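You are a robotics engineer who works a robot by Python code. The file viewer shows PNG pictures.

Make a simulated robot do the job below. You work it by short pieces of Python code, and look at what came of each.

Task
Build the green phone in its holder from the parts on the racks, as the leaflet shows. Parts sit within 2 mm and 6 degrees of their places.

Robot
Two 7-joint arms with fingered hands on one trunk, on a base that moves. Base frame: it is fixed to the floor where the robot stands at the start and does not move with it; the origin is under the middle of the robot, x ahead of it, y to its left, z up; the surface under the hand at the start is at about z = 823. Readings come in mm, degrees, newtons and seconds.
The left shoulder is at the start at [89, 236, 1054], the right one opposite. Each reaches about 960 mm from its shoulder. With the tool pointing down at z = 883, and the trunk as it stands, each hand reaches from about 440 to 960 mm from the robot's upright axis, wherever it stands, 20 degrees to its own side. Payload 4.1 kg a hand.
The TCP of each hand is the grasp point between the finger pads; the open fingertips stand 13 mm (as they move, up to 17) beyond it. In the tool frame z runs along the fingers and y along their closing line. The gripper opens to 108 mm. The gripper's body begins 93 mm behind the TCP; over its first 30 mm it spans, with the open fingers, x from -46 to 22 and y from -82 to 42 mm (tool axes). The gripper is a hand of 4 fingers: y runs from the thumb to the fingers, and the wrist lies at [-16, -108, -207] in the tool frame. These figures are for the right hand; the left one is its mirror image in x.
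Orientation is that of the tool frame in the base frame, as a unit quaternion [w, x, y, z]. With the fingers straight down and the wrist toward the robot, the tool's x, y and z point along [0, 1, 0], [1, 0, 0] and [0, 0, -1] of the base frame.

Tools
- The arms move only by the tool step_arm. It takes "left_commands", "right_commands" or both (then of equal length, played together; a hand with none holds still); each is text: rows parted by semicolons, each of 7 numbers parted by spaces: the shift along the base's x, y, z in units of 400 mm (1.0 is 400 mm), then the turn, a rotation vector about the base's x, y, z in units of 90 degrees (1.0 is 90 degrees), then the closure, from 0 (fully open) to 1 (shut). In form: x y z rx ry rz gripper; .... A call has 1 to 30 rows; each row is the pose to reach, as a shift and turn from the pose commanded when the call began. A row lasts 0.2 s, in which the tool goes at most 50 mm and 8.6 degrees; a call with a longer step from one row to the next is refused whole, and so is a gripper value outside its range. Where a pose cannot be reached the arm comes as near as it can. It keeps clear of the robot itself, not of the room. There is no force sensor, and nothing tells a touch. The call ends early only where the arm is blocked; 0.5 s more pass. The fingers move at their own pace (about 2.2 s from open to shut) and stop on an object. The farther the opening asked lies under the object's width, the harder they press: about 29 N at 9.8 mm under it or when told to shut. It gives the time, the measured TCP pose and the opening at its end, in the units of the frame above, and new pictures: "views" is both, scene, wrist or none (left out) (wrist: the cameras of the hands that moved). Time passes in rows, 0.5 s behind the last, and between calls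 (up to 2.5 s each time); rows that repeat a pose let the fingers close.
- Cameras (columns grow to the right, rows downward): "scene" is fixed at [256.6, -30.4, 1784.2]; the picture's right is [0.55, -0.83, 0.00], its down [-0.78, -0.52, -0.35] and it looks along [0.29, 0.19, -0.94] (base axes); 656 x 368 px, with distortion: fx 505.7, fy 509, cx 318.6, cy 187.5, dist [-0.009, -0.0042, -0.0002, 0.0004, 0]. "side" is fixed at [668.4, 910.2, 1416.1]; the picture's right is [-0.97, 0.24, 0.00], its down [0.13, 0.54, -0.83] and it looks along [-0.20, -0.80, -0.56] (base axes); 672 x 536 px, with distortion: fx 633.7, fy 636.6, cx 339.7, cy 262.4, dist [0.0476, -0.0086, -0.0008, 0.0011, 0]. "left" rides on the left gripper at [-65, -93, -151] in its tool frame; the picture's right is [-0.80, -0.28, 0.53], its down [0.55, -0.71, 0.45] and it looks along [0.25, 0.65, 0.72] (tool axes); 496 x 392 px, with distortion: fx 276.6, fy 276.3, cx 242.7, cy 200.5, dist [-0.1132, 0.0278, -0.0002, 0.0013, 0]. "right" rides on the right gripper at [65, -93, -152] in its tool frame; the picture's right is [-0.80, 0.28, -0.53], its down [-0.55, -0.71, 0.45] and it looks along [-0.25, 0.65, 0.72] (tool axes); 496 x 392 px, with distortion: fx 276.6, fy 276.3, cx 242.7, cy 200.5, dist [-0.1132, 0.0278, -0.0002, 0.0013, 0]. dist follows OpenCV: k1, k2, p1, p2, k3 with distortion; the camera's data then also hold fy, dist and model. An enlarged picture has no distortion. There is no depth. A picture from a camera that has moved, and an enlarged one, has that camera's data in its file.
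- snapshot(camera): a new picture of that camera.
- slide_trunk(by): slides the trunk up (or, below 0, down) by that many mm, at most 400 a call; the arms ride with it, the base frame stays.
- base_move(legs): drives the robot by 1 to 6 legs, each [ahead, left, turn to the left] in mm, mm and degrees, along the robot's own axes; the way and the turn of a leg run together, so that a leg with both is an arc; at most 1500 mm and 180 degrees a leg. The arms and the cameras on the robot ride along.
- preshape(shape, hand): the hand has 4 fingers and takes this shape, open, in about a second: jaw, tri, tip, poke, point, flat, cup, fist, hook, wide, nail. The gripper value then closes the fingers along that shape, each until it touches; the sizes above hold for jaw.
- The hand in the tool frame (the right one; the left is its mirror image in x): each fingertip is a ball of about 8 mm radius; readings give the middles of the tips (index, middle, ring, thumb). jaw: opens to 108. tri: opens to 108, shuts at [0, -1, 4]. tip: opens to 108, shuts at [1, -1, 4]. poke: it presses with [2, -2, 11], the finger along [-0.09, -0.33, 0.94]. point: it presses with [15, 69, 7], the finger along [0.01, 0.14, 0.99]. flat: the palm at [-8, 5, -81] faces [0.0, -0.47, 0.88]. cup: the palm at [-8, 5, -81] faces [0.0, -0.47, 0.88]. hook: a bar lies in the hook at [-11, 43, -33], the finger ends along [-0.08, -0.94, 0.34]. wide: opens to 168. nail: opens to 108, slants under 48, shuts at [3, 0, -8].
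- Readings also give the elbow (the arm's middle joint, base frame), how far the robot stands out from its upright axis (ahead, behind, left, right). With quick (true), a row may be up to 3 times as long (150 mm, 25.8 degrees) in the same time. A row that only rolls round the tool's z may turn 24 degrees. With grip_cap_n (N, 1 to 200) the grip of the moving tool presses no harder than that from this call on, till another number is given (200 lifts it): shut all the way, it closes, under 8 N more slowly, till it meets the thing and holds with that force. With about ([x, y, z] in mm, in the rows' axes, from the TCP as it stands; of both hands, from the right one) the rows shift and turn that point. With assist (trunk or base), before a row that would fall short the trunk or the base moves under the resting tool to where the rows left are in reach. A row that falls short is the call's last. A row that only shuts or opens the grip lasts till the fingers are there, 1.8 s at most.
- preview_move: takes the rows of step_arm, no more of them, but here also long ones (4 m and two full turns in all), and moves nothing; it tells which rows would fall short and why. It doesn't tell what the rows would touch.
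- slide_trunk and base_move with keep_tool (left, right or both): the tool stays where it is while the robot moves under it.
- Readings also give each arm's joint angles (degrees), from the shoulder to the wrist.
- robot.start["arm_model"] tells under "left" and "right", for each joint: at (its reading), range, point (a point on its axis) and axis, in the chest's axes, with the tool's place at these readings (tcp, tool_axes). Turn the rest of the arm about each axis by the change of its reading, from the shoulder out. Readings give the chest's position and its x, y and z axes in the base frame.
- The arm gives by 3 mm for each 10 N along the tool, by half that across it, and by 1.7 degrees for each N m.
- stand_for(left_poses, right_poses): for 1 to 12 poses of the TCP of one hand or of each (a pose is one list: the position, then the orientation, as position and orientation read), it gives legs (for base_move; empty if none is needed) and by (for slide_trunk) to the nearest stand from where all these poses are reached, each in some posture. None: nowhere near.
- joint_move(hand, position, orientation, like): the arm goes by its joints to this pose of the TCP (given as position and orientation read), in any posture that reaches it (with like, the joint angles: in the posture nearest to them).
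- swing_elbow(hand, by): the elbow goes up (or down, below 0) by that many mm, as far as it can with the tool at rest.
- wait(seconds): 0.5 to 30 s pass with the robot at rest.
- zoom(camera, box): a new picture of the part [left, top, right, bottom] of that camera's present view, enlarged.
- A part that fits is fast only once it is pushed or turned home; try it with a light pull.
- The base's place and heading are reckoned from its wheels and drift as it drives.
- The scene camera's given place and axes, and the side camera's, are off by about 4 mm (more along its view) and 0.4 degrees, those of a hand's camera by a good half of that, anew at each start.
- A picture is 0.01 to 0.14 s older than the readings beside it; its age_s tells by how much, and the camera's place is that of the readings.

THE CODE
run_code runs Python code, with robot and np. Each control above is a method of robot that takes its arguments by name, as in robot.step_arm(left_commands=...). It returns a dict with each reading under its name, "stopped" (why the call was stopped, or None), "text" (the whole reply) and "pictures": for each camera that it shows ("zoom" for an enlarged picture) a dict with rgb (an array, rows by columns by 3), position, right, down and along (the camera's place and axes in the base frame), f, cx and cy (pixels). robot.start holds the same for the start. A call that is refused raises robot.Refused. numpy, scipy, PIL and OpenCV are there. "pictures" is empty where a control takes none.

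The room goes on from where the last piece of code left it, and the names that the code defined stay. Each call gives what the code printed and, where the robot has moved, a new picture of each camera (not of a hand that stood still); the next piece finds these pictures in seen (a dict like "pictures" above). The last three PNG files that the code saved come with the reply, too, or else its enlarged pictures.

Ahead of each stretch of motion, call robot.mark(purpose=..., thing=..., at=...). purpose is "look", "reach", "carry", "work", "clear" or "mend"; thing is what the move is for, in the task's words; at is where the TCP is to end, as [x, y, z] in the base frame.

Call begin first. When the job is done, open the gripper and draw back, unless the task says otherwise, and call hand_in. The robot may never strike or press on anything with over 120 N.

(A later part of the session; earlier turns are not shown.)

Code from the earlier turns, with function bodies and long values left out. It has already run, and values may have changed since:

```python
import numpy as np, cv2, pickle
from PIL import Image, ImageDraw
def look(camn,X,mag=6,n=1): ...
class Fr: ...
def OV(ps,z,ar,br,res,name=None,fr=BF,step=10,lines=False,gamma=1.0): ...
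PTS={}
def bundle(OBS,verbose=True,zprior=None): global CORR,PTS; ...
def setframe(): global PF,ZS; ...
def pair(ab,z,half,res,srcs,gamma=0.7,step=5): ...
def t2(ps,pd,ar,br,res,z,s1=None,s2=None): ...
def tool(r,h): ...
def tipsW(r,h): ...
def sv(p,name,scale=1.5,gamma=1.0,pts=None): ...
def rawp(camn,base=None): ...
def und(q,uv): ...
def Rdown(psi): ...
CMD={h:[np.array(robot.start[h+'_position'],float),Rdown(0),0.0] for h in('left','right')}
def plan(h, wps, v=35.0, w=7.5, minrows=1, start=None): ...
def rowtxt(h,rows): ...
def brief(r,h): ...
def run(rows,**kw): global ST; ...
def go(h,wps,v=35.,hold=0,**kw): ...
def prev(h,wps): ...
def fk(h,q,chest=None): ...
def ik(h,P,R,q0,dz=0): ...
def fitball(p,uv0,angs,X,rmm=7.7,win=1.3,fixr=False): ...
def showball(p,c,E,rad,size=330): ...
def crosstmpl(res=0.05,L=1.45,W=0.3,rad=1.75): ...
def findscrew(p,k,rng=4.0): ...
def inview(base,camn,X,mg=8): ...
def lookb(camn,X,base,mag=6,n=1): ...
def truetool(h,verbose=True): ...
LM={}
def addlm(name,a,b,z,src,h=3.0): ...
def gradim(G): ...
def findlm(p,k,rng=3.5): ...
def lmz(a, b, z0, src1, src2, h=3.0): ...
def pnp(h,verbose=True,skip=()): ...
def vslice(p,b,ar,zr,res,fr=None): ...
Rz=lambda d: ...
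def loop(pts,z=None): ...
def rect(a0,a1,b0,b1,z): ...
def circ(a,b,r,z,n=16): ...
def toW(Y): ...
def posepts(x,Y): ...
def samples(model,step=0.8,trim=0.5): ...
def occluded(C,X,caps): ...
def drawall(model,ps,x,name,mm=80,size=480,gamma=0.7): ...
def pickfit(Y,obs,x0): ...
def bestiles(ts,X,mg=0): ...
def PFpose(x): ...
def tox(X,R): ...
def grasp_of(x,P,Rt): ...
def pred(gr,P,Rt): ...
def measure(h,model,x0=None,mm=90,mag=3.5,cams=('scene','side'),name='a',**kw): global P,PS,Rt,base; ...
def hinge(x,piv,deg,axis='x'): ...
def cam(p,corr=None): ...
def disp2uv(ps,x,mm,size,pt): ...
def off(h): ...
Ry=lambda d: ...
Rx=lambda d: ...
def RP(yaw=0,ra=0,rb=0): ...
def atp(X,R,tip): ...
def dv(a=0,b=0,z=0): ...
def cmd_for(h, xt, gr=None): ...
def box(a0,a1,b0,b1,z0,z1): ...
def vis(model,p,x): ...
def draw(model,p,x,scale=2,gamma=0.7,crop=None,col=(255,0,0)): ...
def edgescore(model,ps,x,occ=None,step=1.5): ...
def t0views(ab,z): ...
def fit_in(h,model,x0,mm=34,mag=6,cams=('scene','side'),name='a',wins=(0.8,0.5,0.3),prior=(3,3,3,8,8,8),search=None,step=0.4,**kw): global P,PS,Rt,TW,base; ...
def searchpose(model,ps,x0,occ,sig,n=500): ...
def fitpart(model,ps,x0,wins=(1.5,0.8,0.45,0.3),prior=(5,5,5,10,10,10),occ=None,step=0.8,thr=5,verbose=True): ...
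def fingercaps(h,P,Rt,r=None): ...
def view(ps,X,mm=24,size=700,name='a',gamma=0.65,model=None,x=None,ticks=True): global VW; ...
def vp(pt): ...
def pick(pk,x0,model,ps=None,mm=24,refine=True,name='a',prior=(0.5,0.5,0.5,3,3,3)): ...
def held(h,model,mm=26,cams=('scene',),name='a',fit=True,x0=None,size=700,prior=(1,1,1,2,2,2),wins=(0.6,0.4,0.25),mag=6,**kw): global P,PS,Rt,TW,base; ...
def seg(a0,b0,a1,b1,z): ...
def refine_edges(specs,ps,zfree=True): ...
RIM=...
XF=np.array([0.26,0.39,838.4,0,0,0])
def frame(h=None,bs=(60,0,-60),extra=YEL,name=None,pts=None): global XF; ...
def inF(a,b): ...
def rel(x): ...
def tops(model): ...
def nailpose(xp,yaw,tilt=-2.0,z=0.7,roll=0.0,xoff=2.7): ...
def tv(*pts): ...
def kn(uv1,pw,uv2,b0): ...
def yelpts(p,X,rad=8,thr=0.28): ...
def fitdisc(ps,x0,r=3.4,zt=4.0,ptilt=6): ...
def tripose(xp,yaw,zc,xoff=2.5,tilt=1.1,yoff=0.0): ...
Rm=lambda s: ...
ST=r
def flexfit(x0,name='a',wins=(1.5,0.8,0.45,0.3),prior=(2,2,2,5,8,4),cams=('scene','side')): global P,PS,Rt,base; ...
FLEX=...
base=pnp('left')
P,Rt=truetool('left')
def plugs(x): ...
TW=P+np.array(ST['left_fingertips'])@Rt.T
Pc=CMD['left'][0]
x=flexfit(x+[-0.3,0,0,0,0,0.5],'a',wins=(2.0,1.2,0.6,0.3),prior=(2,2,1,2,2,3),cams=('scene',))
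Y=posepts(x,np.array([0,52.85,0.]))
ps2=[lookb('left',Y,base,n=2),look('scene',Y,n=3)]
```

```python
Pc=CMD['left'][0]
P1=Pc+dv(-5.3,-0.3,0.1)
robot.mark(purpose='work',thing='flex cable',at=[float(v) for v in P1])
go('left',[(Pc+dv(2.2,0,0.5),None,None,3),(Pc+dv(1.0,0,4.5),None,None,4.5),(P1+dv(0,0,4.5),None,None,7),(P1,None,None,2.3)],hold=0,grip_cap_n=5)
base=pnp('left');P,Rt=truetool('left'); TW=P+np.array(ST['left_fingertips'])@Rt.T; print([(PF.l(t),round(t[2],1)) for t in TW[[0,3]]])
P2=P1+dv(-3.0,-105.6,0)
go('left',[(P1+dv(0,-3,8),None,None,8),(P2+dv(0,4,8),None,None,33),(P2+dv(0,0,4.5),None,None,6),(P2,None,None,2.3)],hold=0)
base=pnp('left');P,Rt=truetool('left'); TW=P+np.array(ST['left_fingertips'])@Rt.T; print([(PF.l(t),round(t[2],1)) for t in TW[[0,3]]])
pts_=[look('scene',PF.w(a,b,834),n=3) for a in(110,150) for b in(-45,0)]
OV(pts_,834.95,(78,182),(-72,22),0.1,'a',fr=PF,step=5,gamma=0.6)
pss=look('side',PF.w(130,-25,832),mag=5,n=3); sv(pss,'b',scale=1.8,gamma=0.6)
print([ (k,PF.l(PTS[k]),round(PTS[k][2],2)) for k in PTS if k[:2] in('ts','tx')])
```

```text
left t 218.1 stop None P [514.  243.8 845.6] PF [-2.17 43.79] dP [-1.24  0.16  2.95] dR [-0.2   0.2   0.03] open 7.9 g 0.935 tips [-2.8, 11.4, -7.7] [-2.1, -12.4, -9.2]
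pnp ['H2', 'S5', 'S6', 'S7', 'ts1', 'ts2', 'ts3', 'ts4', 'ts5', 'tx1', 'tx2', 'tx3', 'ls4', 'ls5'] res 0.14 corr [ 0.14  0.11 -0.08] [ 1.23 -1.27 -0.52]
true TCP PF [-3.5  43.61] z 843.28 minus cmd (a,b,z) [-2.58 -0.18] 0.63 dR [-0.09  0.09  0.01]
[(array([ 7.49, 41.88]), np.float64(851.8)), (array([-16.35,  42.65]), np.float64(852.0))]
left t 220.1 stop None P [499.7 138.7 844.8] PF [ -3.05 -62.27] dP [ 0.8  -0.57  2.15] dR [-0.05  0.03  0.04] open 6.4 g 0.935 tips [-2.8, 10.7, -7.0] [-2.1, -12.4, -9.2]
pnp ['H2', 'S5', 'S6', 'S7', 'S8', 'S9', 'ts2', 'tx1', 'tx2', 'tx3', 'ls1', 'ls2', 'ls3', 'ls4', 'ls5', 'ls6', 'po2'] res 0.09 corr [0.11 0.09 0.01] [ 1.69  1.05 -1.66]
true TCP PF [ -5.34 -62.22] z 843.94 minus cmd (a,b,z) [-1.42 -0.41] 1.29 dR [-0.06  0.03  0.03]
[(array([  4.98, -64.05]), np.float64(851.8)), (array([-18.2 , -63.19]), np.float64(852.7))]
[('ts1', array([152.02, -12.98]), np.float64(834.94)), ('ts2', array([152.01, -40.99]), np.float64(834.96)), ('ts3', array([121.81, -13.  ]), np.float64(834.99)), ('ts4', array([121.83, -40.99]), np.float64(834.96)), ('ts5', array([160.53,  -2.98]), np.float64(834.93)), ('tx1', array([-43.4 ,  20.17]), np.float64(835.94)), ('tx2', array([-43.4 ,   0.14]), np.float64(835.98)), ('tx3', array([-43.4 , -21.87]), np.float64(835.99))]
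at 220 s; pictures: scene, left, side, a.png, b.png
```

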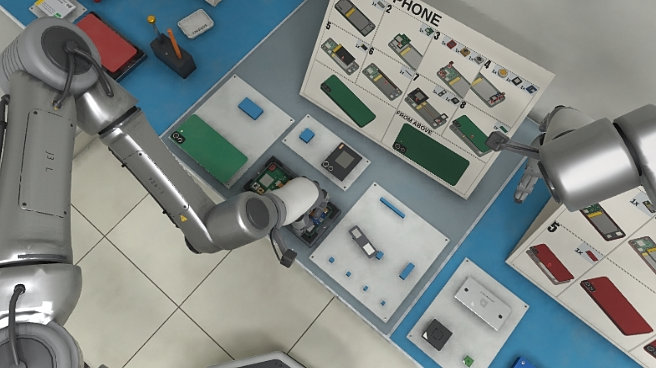

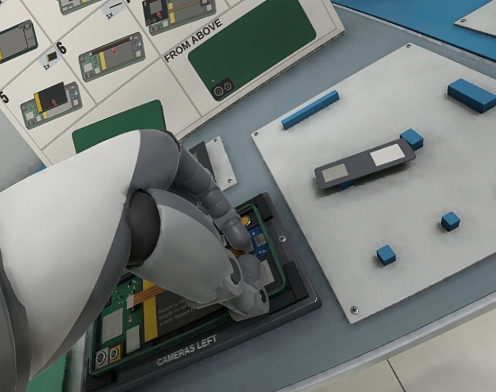

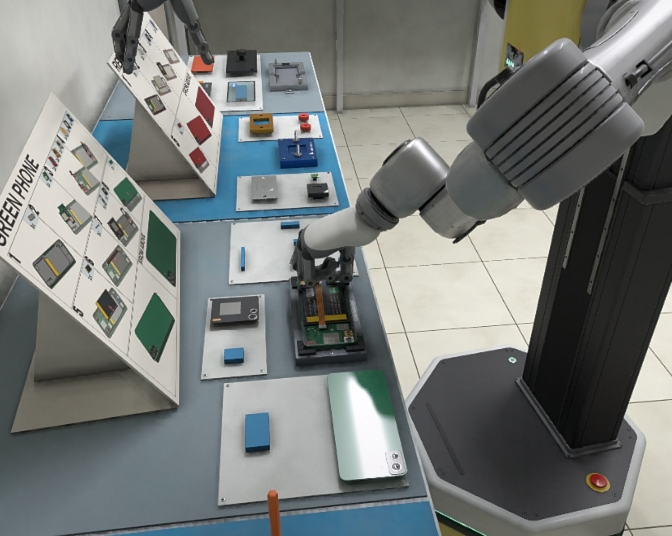

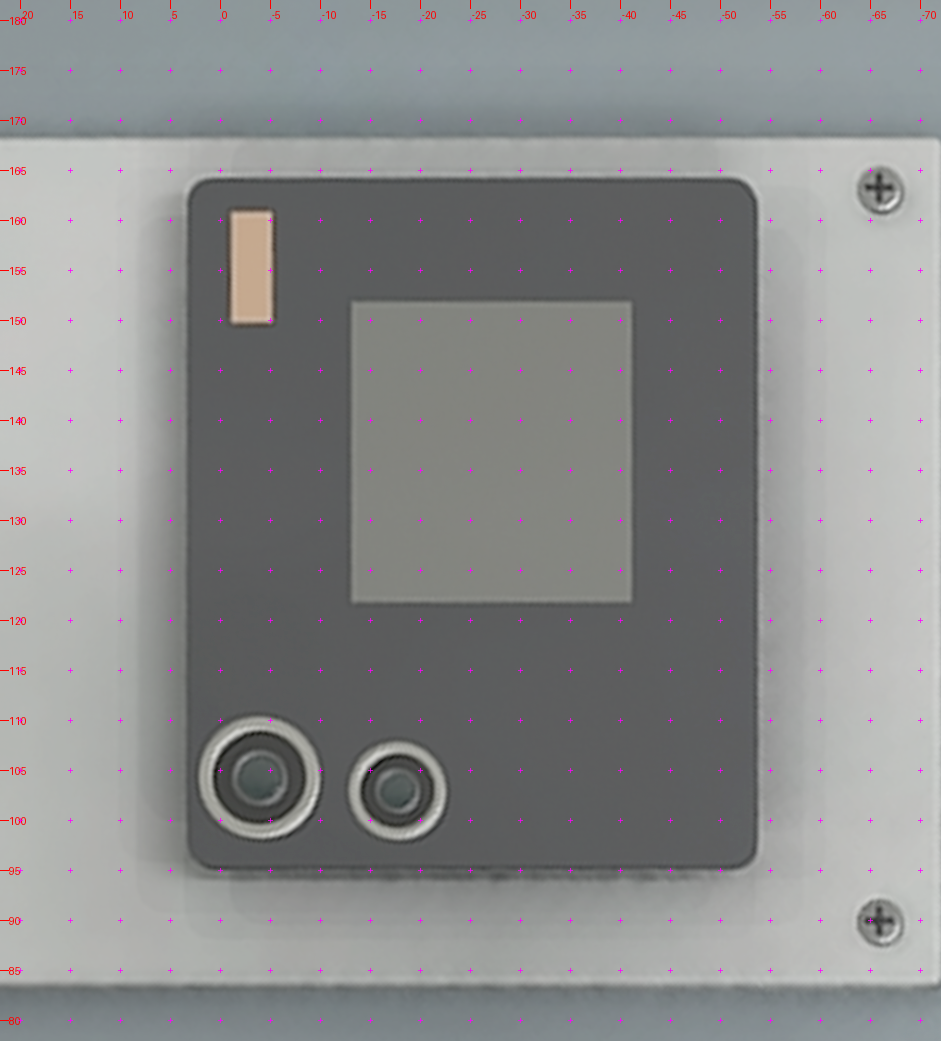

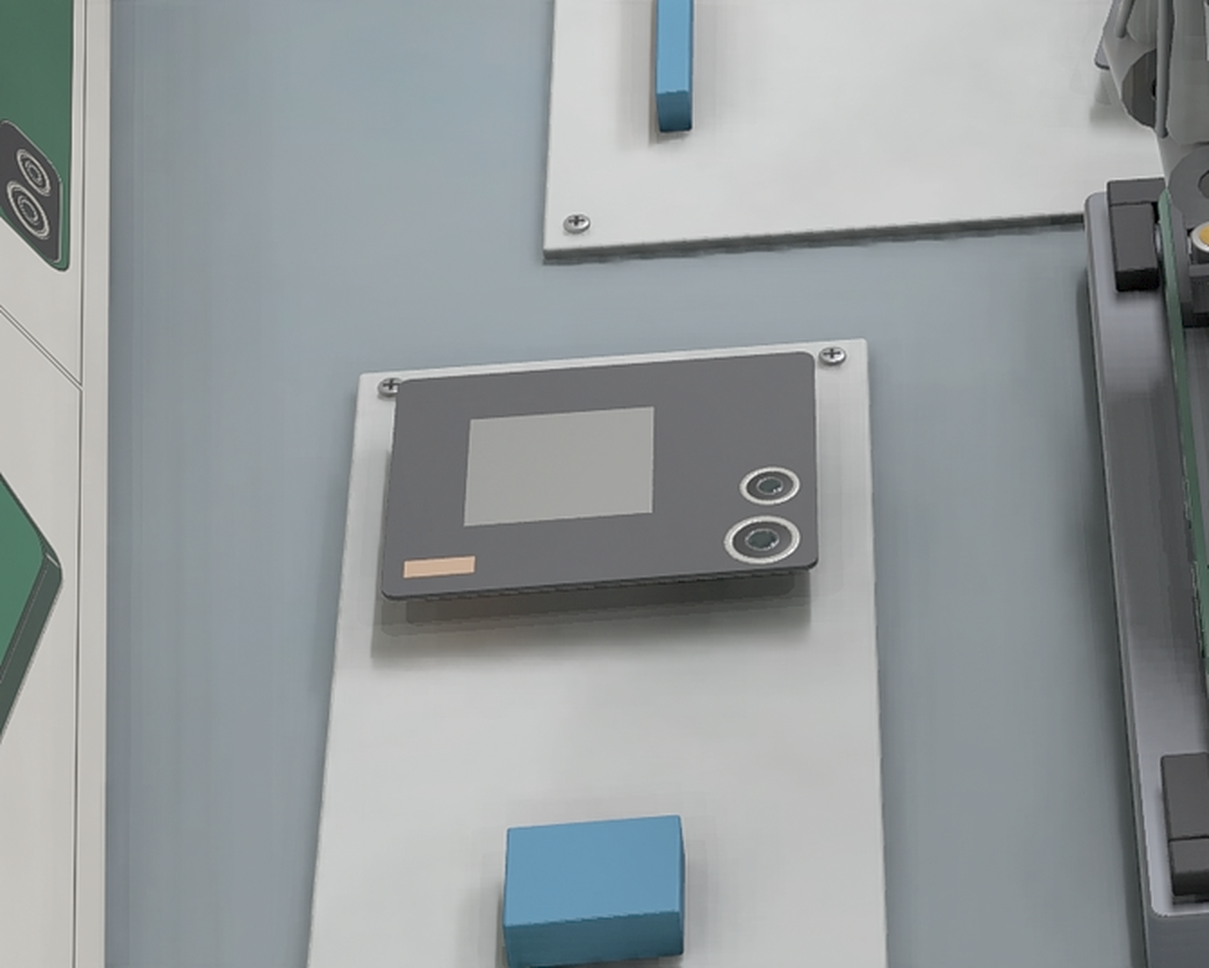

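```python
def rrect(ha,hb,r,z):
    return [(np.array(A,float),np.array(B,float),None) for A,B in[((-ha+r,-hb,z),(ha-r,-hb,z)),((-ha+r,hb,z),(ha-r,hb,z)),((-ha,-hb+r,z),(-ha,hb-r,z)),((ha,-hb+r,z),(ha,hb-r,z))]]
zt=1.35
TS=rrect(34.5,28.45,3.5,1.2)+[(A,B,None) for A,B in rect(-7.9,22.3,-15.85,12.15,zt)+rect(20,31.3,19.9,24.1,zt)+circ(-25.5,21.25,6.2,zt,16)+circ(-26.8,7.35,4.95,zt,16)]
XTS=fitpart(TS,pts_+[pss],[129.7,-25.15,833.6,0,0,0],wins=(0.6,0.4,0.25),prior=(1,1,0.5,0.2,0.2,1),step=0.8)
view([pts_[1],pss],PF.w(120,-15,835),mm=70,size=700,name='b',gamma=0.6,model=TS,x=XTS)
XTS[2:5]=[833.6,0,0]
Tg,Rg=tripose(XTS,XTS[5],0.4,xoff=2.2,tilt=-1.0,yoff=0.5)
robot.mark(purpose='reach',thing='top shield',at=[float(v) for v in Tg])
Pc=CMD['left'][0]
go('left',[(Pc+dv(0,0,8),None,None,8),(Pc+dv(20,6,32),None,0.7,28),(PF.w(95,-35,888),Rg,0.3,32)],hold=0)
r=robot.preshape(shape='tri',hand='left'); ST=r; CMD['left'][2]=0.0
Ph=Tg+dv(2.0,0.5,16)
go('left',[(Ph+dv(-5,-2,16),Rg,0.16,20),(Ph,Rg,0.24,8)],hold=0)
x=measure('left',TS,x0=XTS,mm=110,mag=2.8)
print('err',PF.l(P)-PF.l(Tg),P[2]-Tg[2])
```

```text
pose [129.73 -25.17 833.52   0.24  -0.22   0.01] n [466, 472, 470, 449, 438] inl 0.93
left t 221.8 stop None P [599.8 153.3 890.3] PF [ 94.4  -35.12] dP [-0.61 -0.04  2.3 ] dR [-0.1   0.03 -0.12] open 57.1 g 0.300 tips [0.0, 38.1, -1.1] [3.2, -38.3, -1.7]
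left t 224.6 stop None P [637.1 157.7 854.4] PF [130.84 -26.03] dP [-0.22  0.87  0.91] dR [-0.1   0.03 -0.12] open 86.6 g 0.240 tips [-9.2, 52.0, 4.3] [6.3, -48.9, 2.7]
pnp ['S1', 'S4', 'S5', 'S6', 'S7', 'ts1', 'ts2', 'ts3', 'ts4', 'ts5'] res 0.06 corr [ 0.24  0.09 -0.09] [-0.29  0.14  0.06]
true TCP PF [128.94 -26.69] z 853.79 minus cmd (a,b,z) [-2.22  0.18] 0.30 dR [-0.05  0.09 -0.14]
pred [129.73 -25.17 833.6    0.     0.     0.01]
pose [129.85 -25.09 833.54   0.03  -0.09   0.06] n [394, 212, 451] inl 0.86
err [-0.22  0.68] 16.29936212850521
at 225 s; pictures: scene, left, side, b.png, a.png
```

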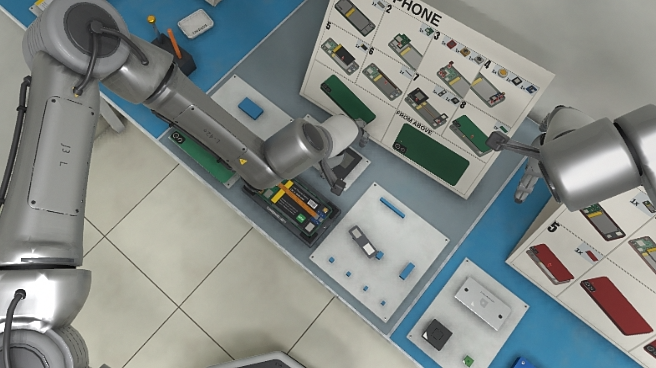

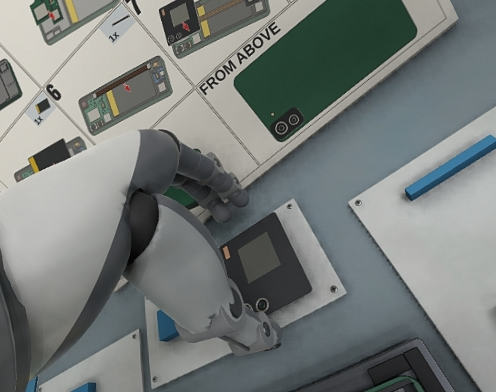

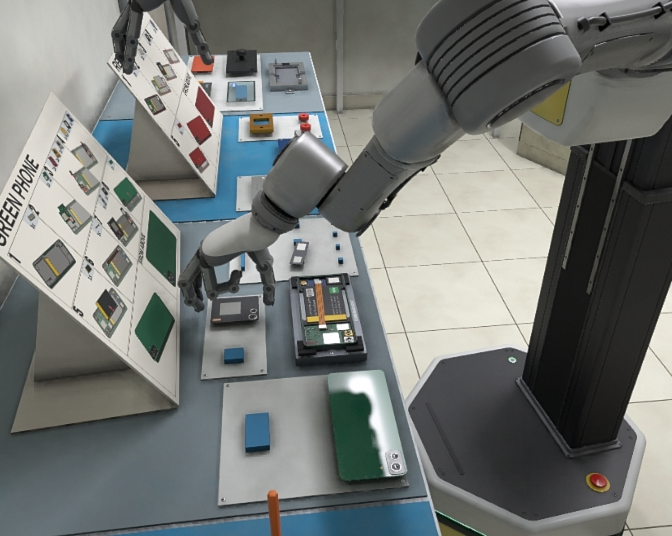

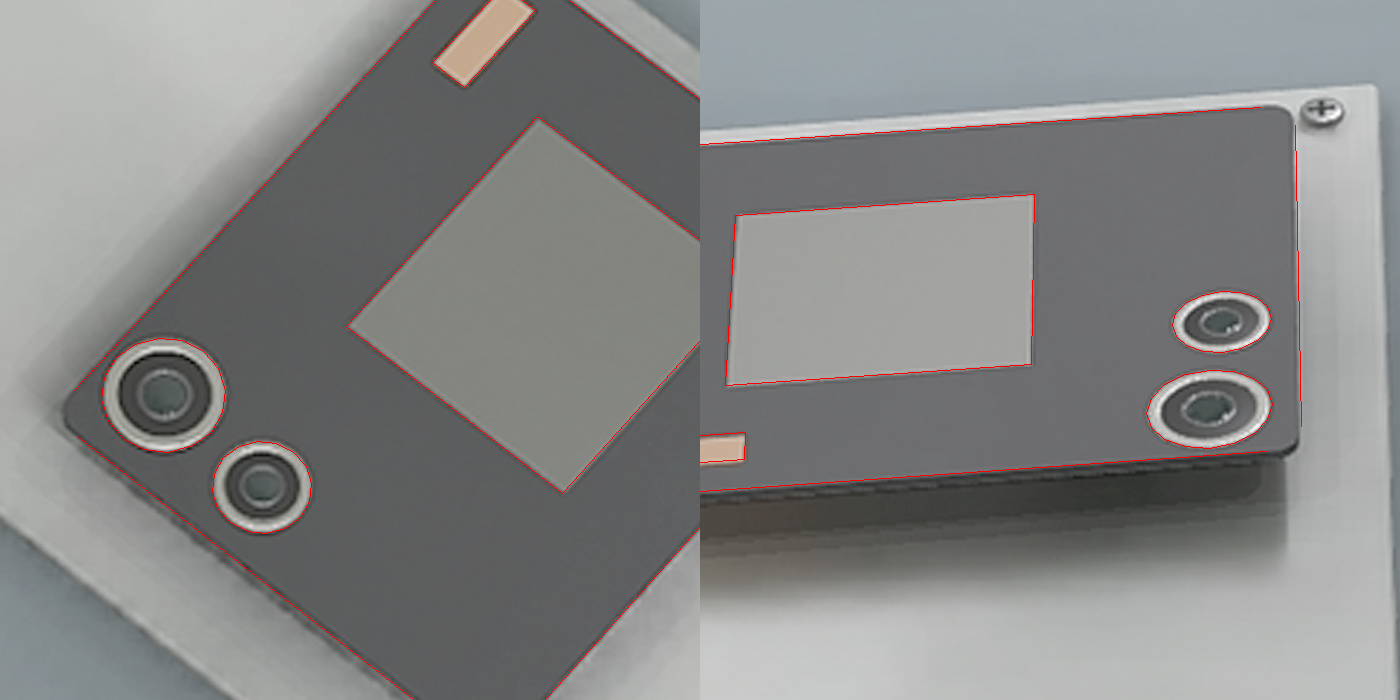

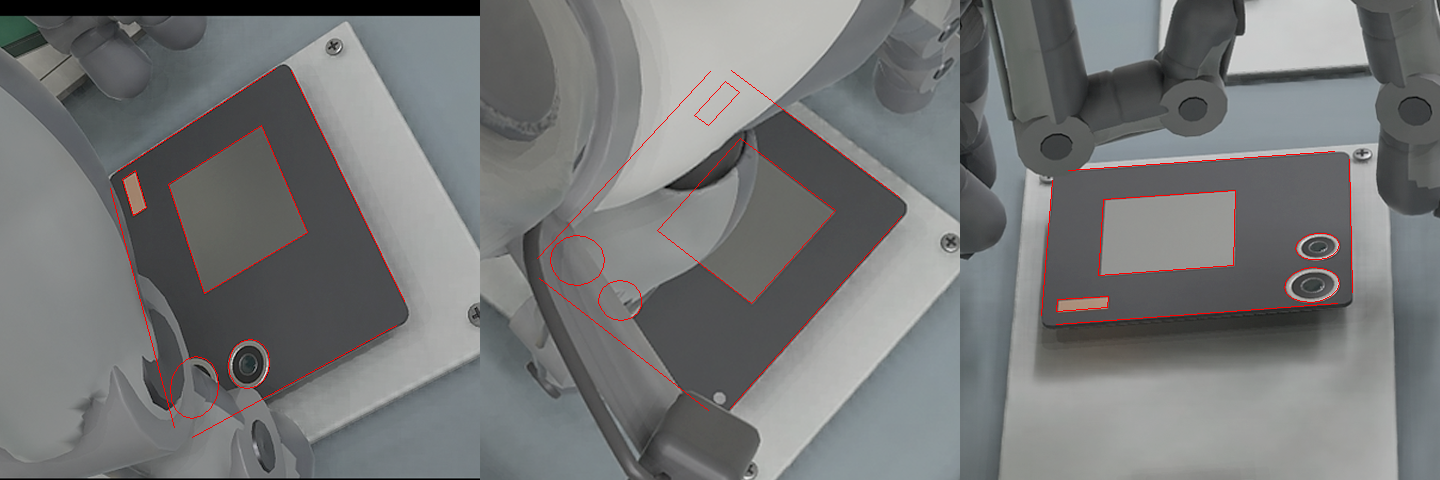

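```python
pq=[look('scene',PF.w(a,b,842),n=3) for b in(-55,0,45) for a in(-15,15)]
OV(pq,843.7,(-42,42),(-88,88),0.1,'c',fr=PF,step=10,gamma=0.6)
Pg=CMD['left'][0]-(P-Tg)+dv(0,0,-0.3)
go('left',[(Pg+dv(0,0,5),None,0.27,6),(Pg,None,0.29,2.5)],hold=0)
base=pnp('left');P,Rt=truetool('left'); print('err',PF.l(P)-PF.l(Tg),P[2]-Tg[2])
TW=P+np.array(ST['left_fingertips'])@Rt.T; print([(PF.l(t),round(t[2],1)) for t in TW[[0,1,3]]])
p2=look('side',PF.w(130,-25,838),mag=5,n=2); sv(p2,'b',scale=2,gamma=0.6,pts=list(TW[[0,1,3]]))
```

```text
left t 225.8 stop None P [638.2 155.2 837.1] PF [132.25 -28.38] dP [ 0.75 -0.92  0.21] dR [-0.1   0.03 -0.12] open 79.0 g 0.290 tips [-9.6, 45.6, 4.9] [4.4, -47.5, 2.8]
pnp ['S1', 'S3', 'S4', 'S5', 'S6', 'S7', 'ts1', 'ts2', 'ts4'] res 0.07 corr [ 0.09  0.15 -0.01] [ 0.06 -0.36 -1.17]
true TCP PF [128.88 -27.91] z 837.00 minus cmd (a,b,z) [-2.51 -0.36] 0.11 dR [-0.03  0.11 -0.12]
err [-0.29 -0.54] -0.49105397580910903
[(array([174.53, -37.6 ]), np.float64(832.8)), (array([174.76, -18.7 ]), np.float64(833.6)), (array([ 81.44, -23.43]), np.float64(833.5))]
at 226 s; pictures: scene, left, side, c.png, b.png
```

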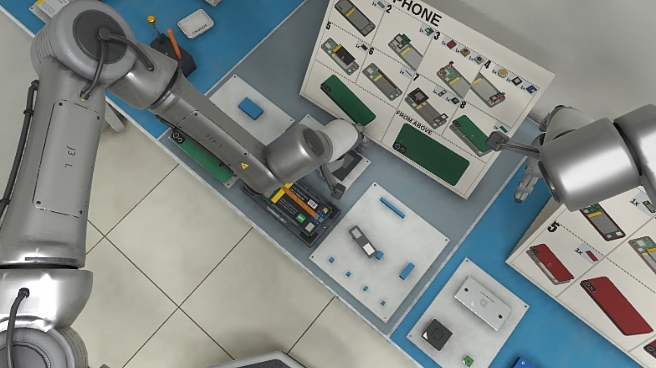

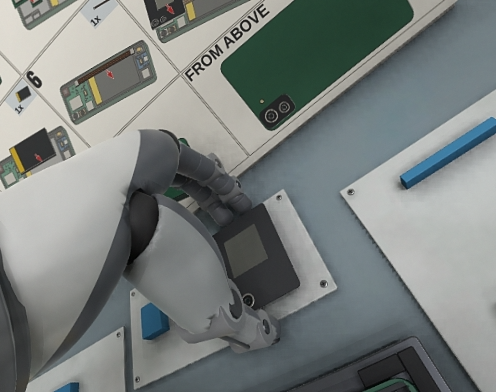

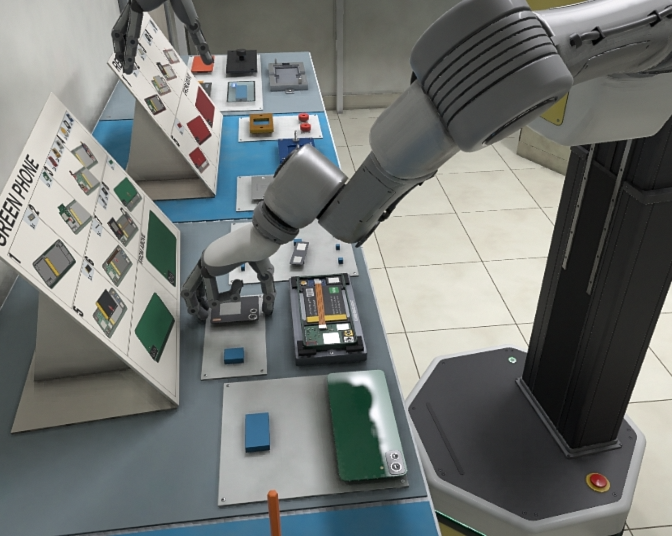

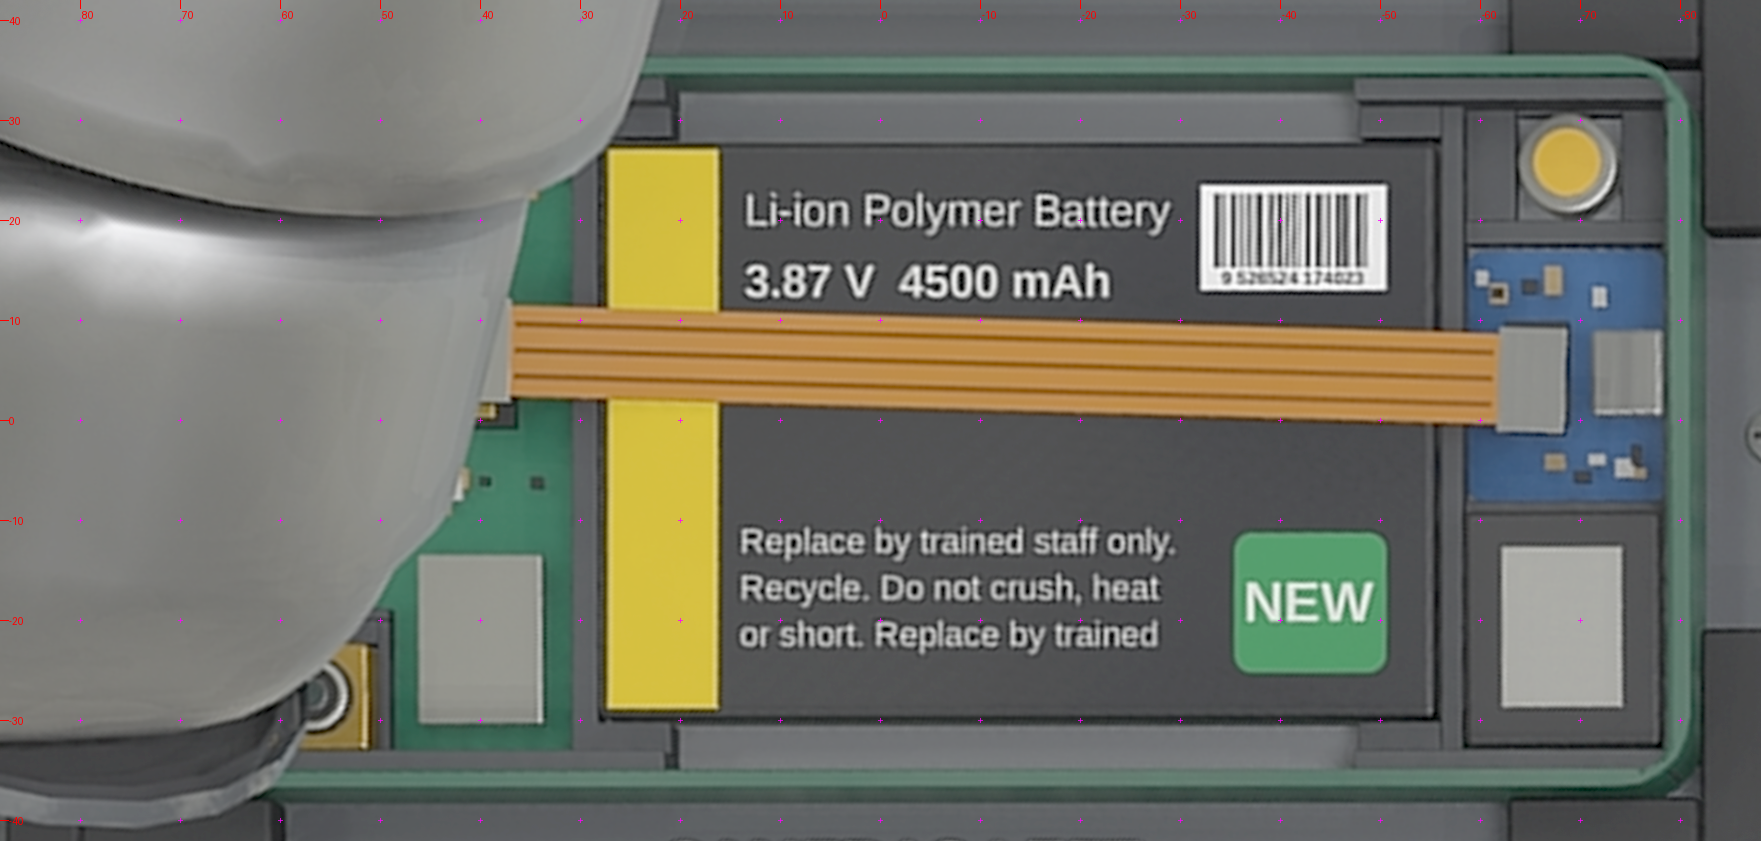

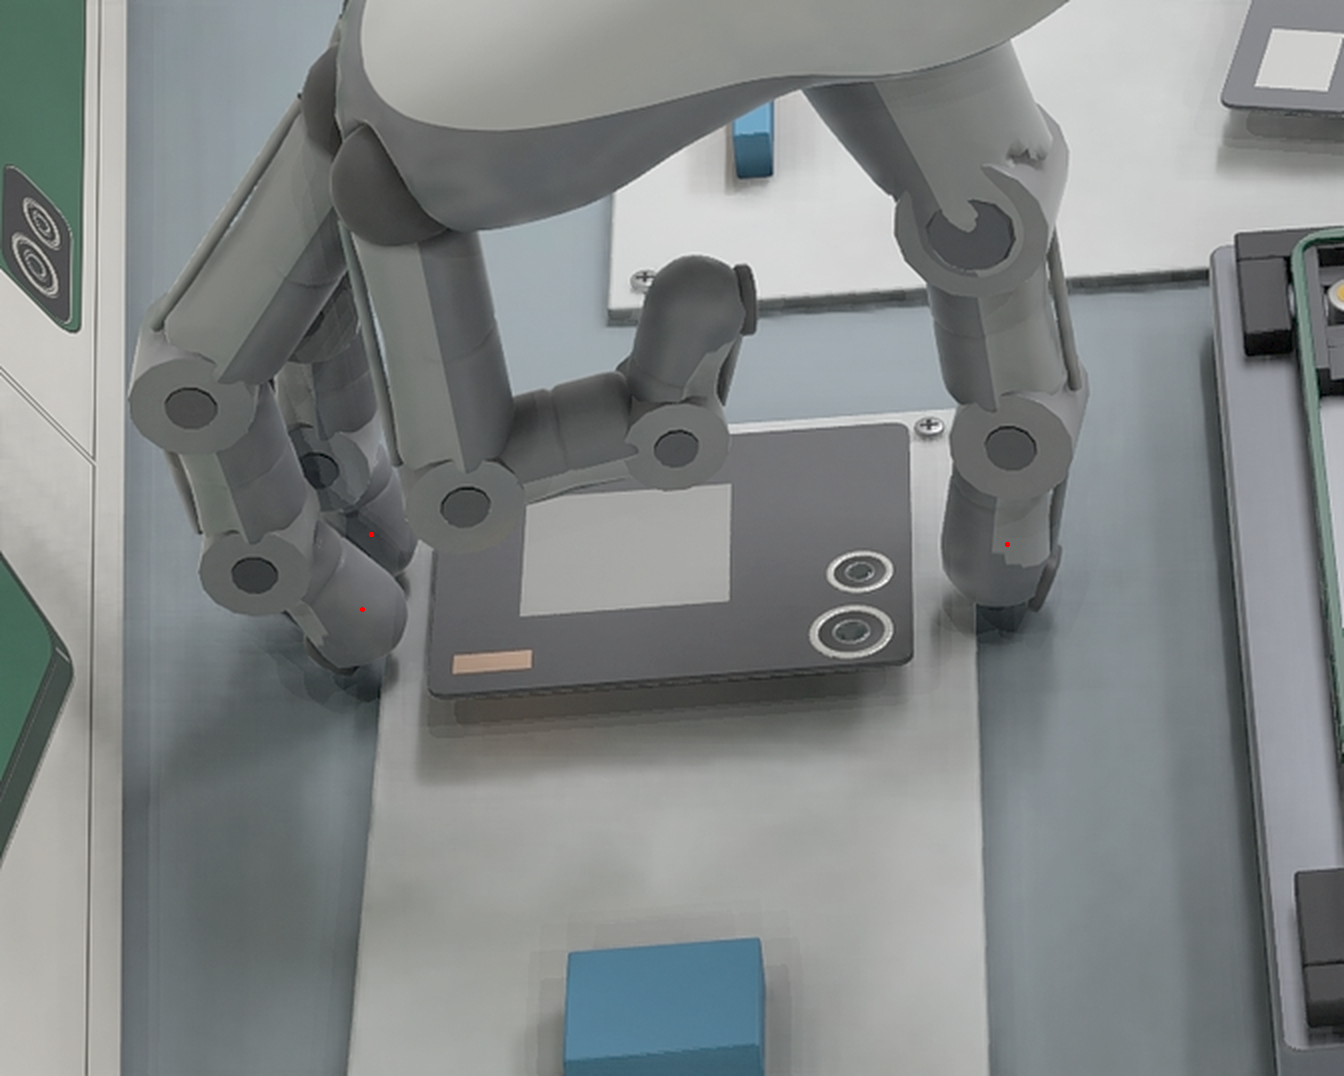

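```python
for k in list(PTS):
    if k.startswith('ts'): LM.pop(k,None); PTS.pop(k,None)
go('left',[(CMD['left'][0]+dv(0.3,0.5,1.0),None,0.31),(None,None,None)],hold=0)
base=pnp('left');P,Rt=truetool('left'); print('err',PF.l(P)-PF.l(Tg),P[2]-Tg[2])
dz=P[2]-Tg[2]
if abs(dz-0.45)<0.6:
    go('left',[(None,None,1.0)],hold=1,grip_cap_n=5)
    x=measure('left',TS,x0=XTS,mm=110,mag=2.8); GR=grasp_of(x,P,Rt); print(GR[0])
    robot.mark(purpose='carry',thing='top shield',at=[float(v) for v in PF.w(-0.5,48,853)])
    go('left',[(CMD['left'][0]+dv(0,0,10),None,None,5)],hold=0)
    x=measure('left',TS,mm=110,mag=2.8); print(grasp_of(x,P,Rt)[0])
```

```text
left t 226.6 stop None P [636.1 156.2 839.4] PF [130.04 -27.65] dP [-1.71 -0.38  1.51] dR [-0.1   0.03 -0.12] open 75.1 g 0.310 tips [-7.9, 44.4, 5.5] [4.7, -44.8, 3.2]
pnp ['S1', 'S3', 'S4', 'S5', 'S6', 'S7'] res 0.03 corr [ 0.13  0.07 -0.07] [ 1.36 -0.3  -0.05]
true TCP PF [129.3  -27.38] z 837.94 minus cmd (a,b,z) [-2.39 -0.33] 0.05 dR [-0.07  0.11 -0.15]
err [ 0.13 -0.01] 0.45385930900863514
left t 228.1 stop None P [636.1 156.2 839.4] PF [130.04 -27.65] dP [-1.71 -0.38  1.51] dR [-0.1   0.03 -0.12] open 66.5 g 1.000 tips [-10.3, 39.6, 4.8] [3.4, -41.8, 3.0]
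pnp ['S1', 'S3', 'S4', 'S5', 'S6', 'S7'] res 0.05 corr [ 0.12  0.07 -0.06] [ 1.32 -0.28 -0.07]
true TCP PF [129.3  -27.35] z 837.99 minus cmd (a,b,z) [-2.39 -0.29] 0.10 dR [-0.08  0.1  -0.14]
pred [129.73 -25.17 833.6    0.     0.     0.01]
pose [129.06 -25.13 833.75   0.37  -0.41  -0.12] n [302, 181, 373] inl 0.86
[ 2.22 -0.31  4.23]
left t 229.0 stop None P [635.8 155.4 848.7] PF [129.84 -28.48] dP [-2.01 -1.18  0.81] dR [-0.1   0.03 -0.12] open 66.9 g 1.000 tips [-10.3, 39.6, 4.8] [3.4, -41.8, 3.0]
pnp ['S1', 'S3', 'S4', 'S5', 'S6', 'S7'] res 0.04 corr [ 0.11 -0.02 -0.12] [-0.07 -0.22 -0.5 ]
true TCP PF [128.9  -27.51] z 847.99 minus cmd (a,b,z) [-2.79 -0.46] 0.10 dR [-0.07  0.05 -0.12]
pred [128.67 -25.3  843.75   0.39  -0.45  -0.1 ]
pose [128.72 -25.37 843.68   0.64  -0.58  -0.16] n [297, 183, 382] inl 0.82
[ 2.15 -0.26  4.3 ]
at 229 s; pictures: scene, left, side, a.png
```

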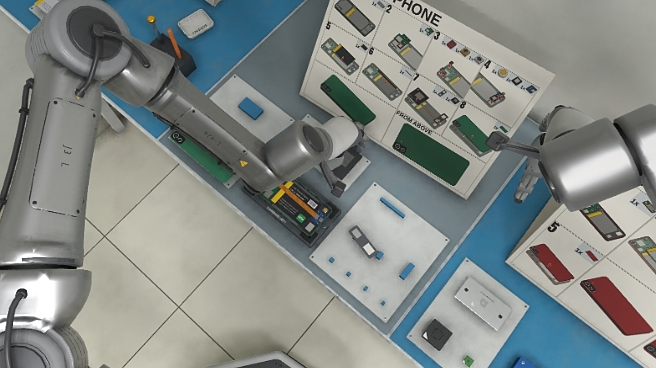

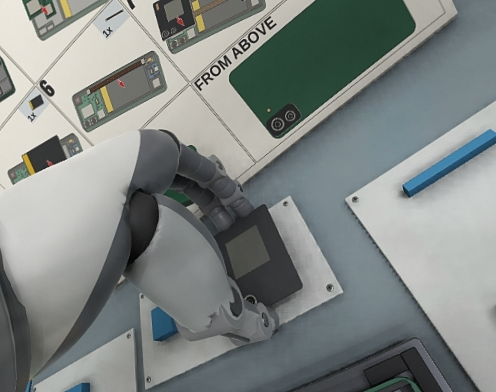

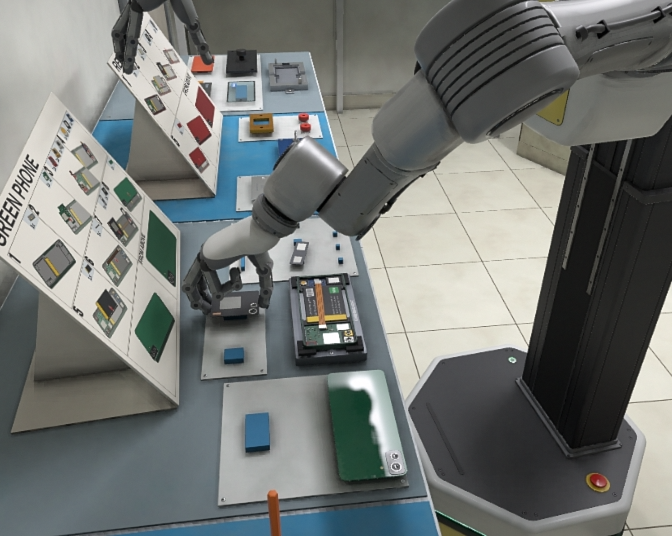

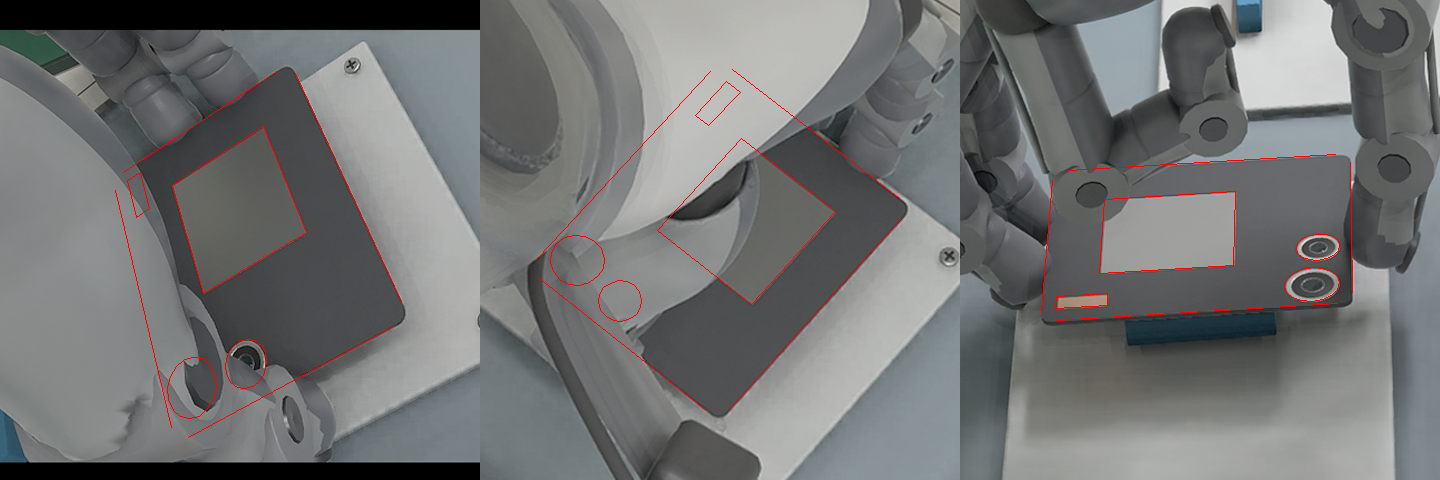

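```python
GR=grasp_of(x,P,Rt)
frame(None,bs=(0,-40,-60),extra=[]); ab=inF(-0.06,49.9)
Pn,Rn=cmd_for('left',[ab[0],ab[1],853.0,0,0,XF[5]])
P0=CMD['left'][0]; print(PF.l(Pn),Pn[2])
go('left',[(P0+0.05*(Pn-P0)*[1,1,0]+dv(0,0,14),None,None,12),(P0+0.2*(Pn-P0)*[1,1,0]+dv(0,0,23),Rn,None,25),(Pn+dv(10,-6,14),Rn,None,30),(Pn+dv(0,0,7),None,None,10),(Pn,None,None,3.5)],hold=0)
x=measure('left',TS,mm=110,mag=2.8); print(grasp_of(x,P,Rt)[0])
frame('left',extra=[],pts=[(-33,0),(0,-79),(33,-10)]); print(rel(x))
TW=P+np.array(ST['left_fingertips'])@Rt.T; print([(PF.l(t),round(t[2],1)) for t in TW[[0,1,3]]])
```

```text
pose [ -0.49  -0.36 838.4    0.     0.     0.08] n [590, 637, 566] inl 0.86
[ 2.41 47.91] 857.2293202750263
left t 231.7 stop None P [518.7 247.4 859.2] PF [ 2.04 47.96] dP [-0.36  0.1   1.97] dR [ 0.02  0.05 -0.11] open 67.3 g 1.000 tips [-10.3, 39.6, 4.8] [3.4, -41.8, 3.0]
pnp ['H2', 'S1', 'S5', 'S6', 'S7', 'tx1', 'tx2', 'tx3', 'ls4', 'ls5'] res 0.11 corr [ 0.16  0.07 -0.12] [ 0.67  0.2  -0.02]
true TCP PF [-0.23 47.19] z 857.90 minus cmd (a,b,z) [-2.64 -0.72] 0.67 dR [-0.02 -0.03 -0.12]
pred [ -0.46  49.29 853.57   0.06  -0.08   0.08]
pose [ -0.6   49.23 853.7   -0.02   0.05  -0.04] n [300, 221, 343] inl 0.78
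[ 2.09 -0.4   4.18]
pose [ -0.43  -0.28 838.4    0.     0.     0.  ] n [278, 550, 539, 209, 114, 211] inl 0.79
[-0.17 49.51 15.3  -0.02  0.05 -0.05]
[(array([39.43, 36.92]), np.float64(853.5)), (array([39.88, 55.73]), np.float64(854.3)), (array([-42.01,  50.46]), np.float64(854.5))]
at 232 s; pictures: scene, left, side, a.png
```

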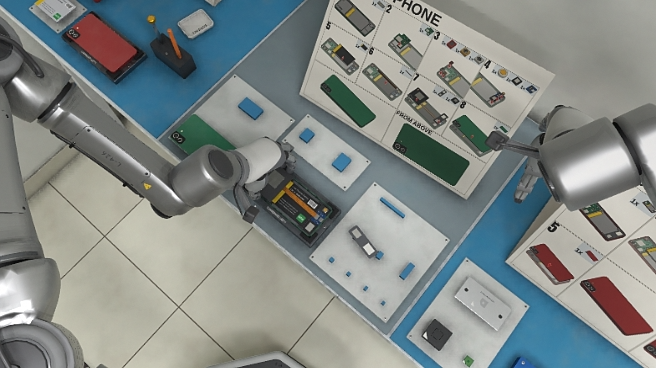

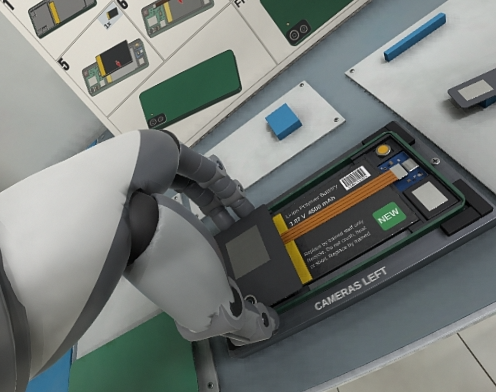

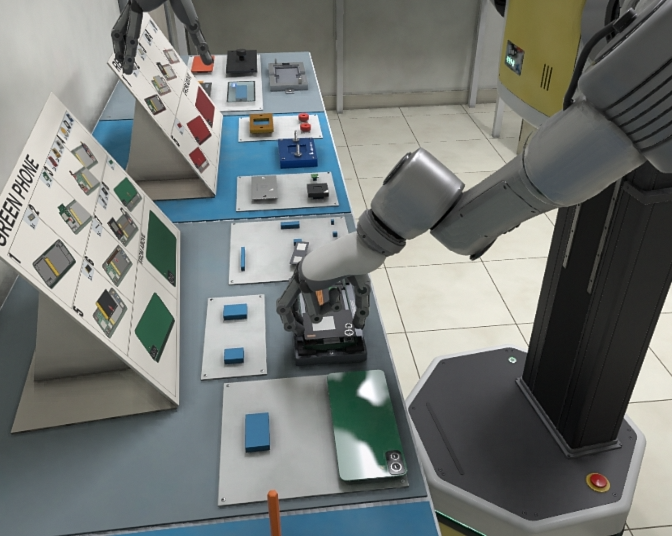

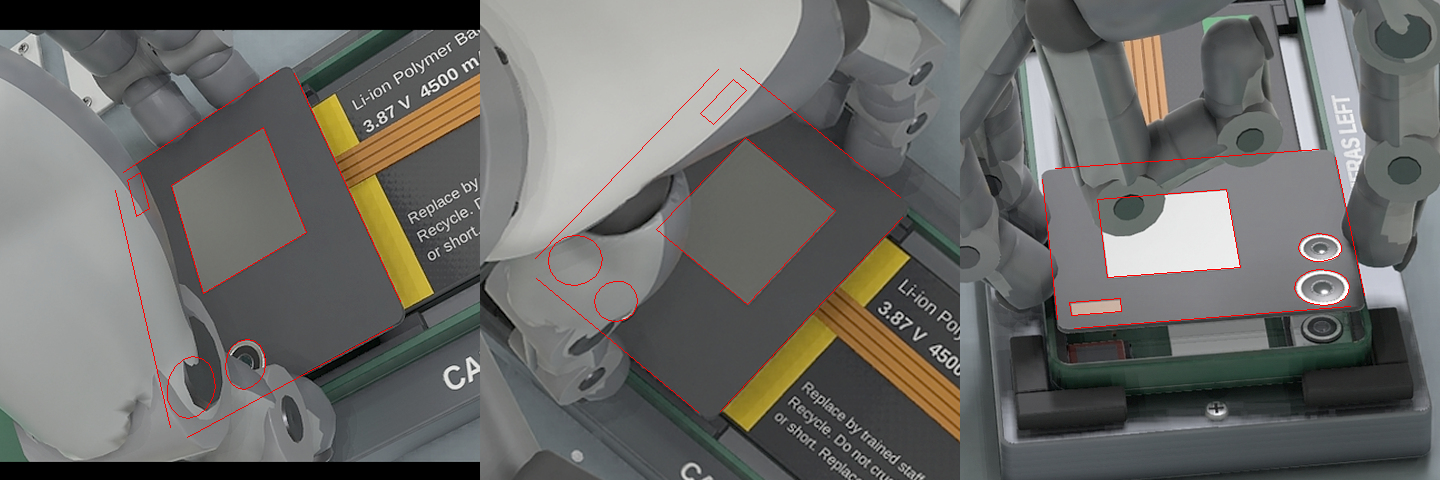

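```python
GR=grasp_of(x,P,Rt)
go('left',[(CMD['left'][0]+dv(0.12,0.4,-1.5),None,None,1.7)],hold=1,grip_cap_n=2.5)
x=measure('left',TS,mm=110,mag=2.8); print(grasp_of(x,P,Rt)[0])
frame('left',extra=[],pts=[(-33,0),(0,-79),(33,-10)]); print(rel(x))
ps2=[look('side',PF.w(a,75,848),n=3) for a in(30,-30)]
xr=fitpart(RIM,ps2+[look('scene',PF.w(0,b,843),n=2) for b in(0,-60)],XF,wins=(0.6,0.35),prior=(2,2,0.01,0.01,0.01,2),occ=fingercaps('left',P,Rt),thr=12)
im=[]
for p,a in zip(ps2,(30,-30)):
    view([p],PF.w(a,75,848),mm=40,size=700,name='b',gamma=0.6,model=RIM,x=XF); im.append(np.array(Image.open('b.png')))
Image.fromarray(np.hstack(im)).save('b.png')
```

```text
left t 232.6 stop None P [519.3 247.2 857.6] PF [ 2.66 47.83] dP [ 0.07 -0.49  1.87] dR [ 0.02  0.05 -0.11] open 66.9 g 1.000 tips [-9.8, 40.5, 4.0] [3.4, -41.8, 3.0]
pnp ['H2', 'S1', 'S5', 'S6', 'S7', 'tx1', 'tx2', 'tx3', 'ls4', 'ls5'] res 0.12 corr [ 0.05  0.19 -0.01] [ 2.18 -1.25  0.04]
true TCP PF [ 0.38 47.44] z 856.41 minus cmd (a,b,z) [-2.15 -0.87] 0.68 dR [-0.03 -0.02 -0.09]
pred [  0.    49.48 852.21  -0.03   0.06  -0.02]
pose [ -0.09  49.43 852.16  -0.64   0.49  -0.17] n [291, 228, 342] inl 0.85
[ 2.04 -0.5   4.23]
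pose [ -0.42  -0.28 838.4    0.     0.    -0.  ] n [282, 550, 542, 208, 110, 210] inl 0.81
[ 0.33 49.71 13.76 -0.64  0.49 -0.17]
pose [ -0.45  -0.34 838.4    0.     0.     0.01] n [242, 261, 551, 545] inl 0.75
at 233 s; pictures: scene, side, a.png, b.png
```

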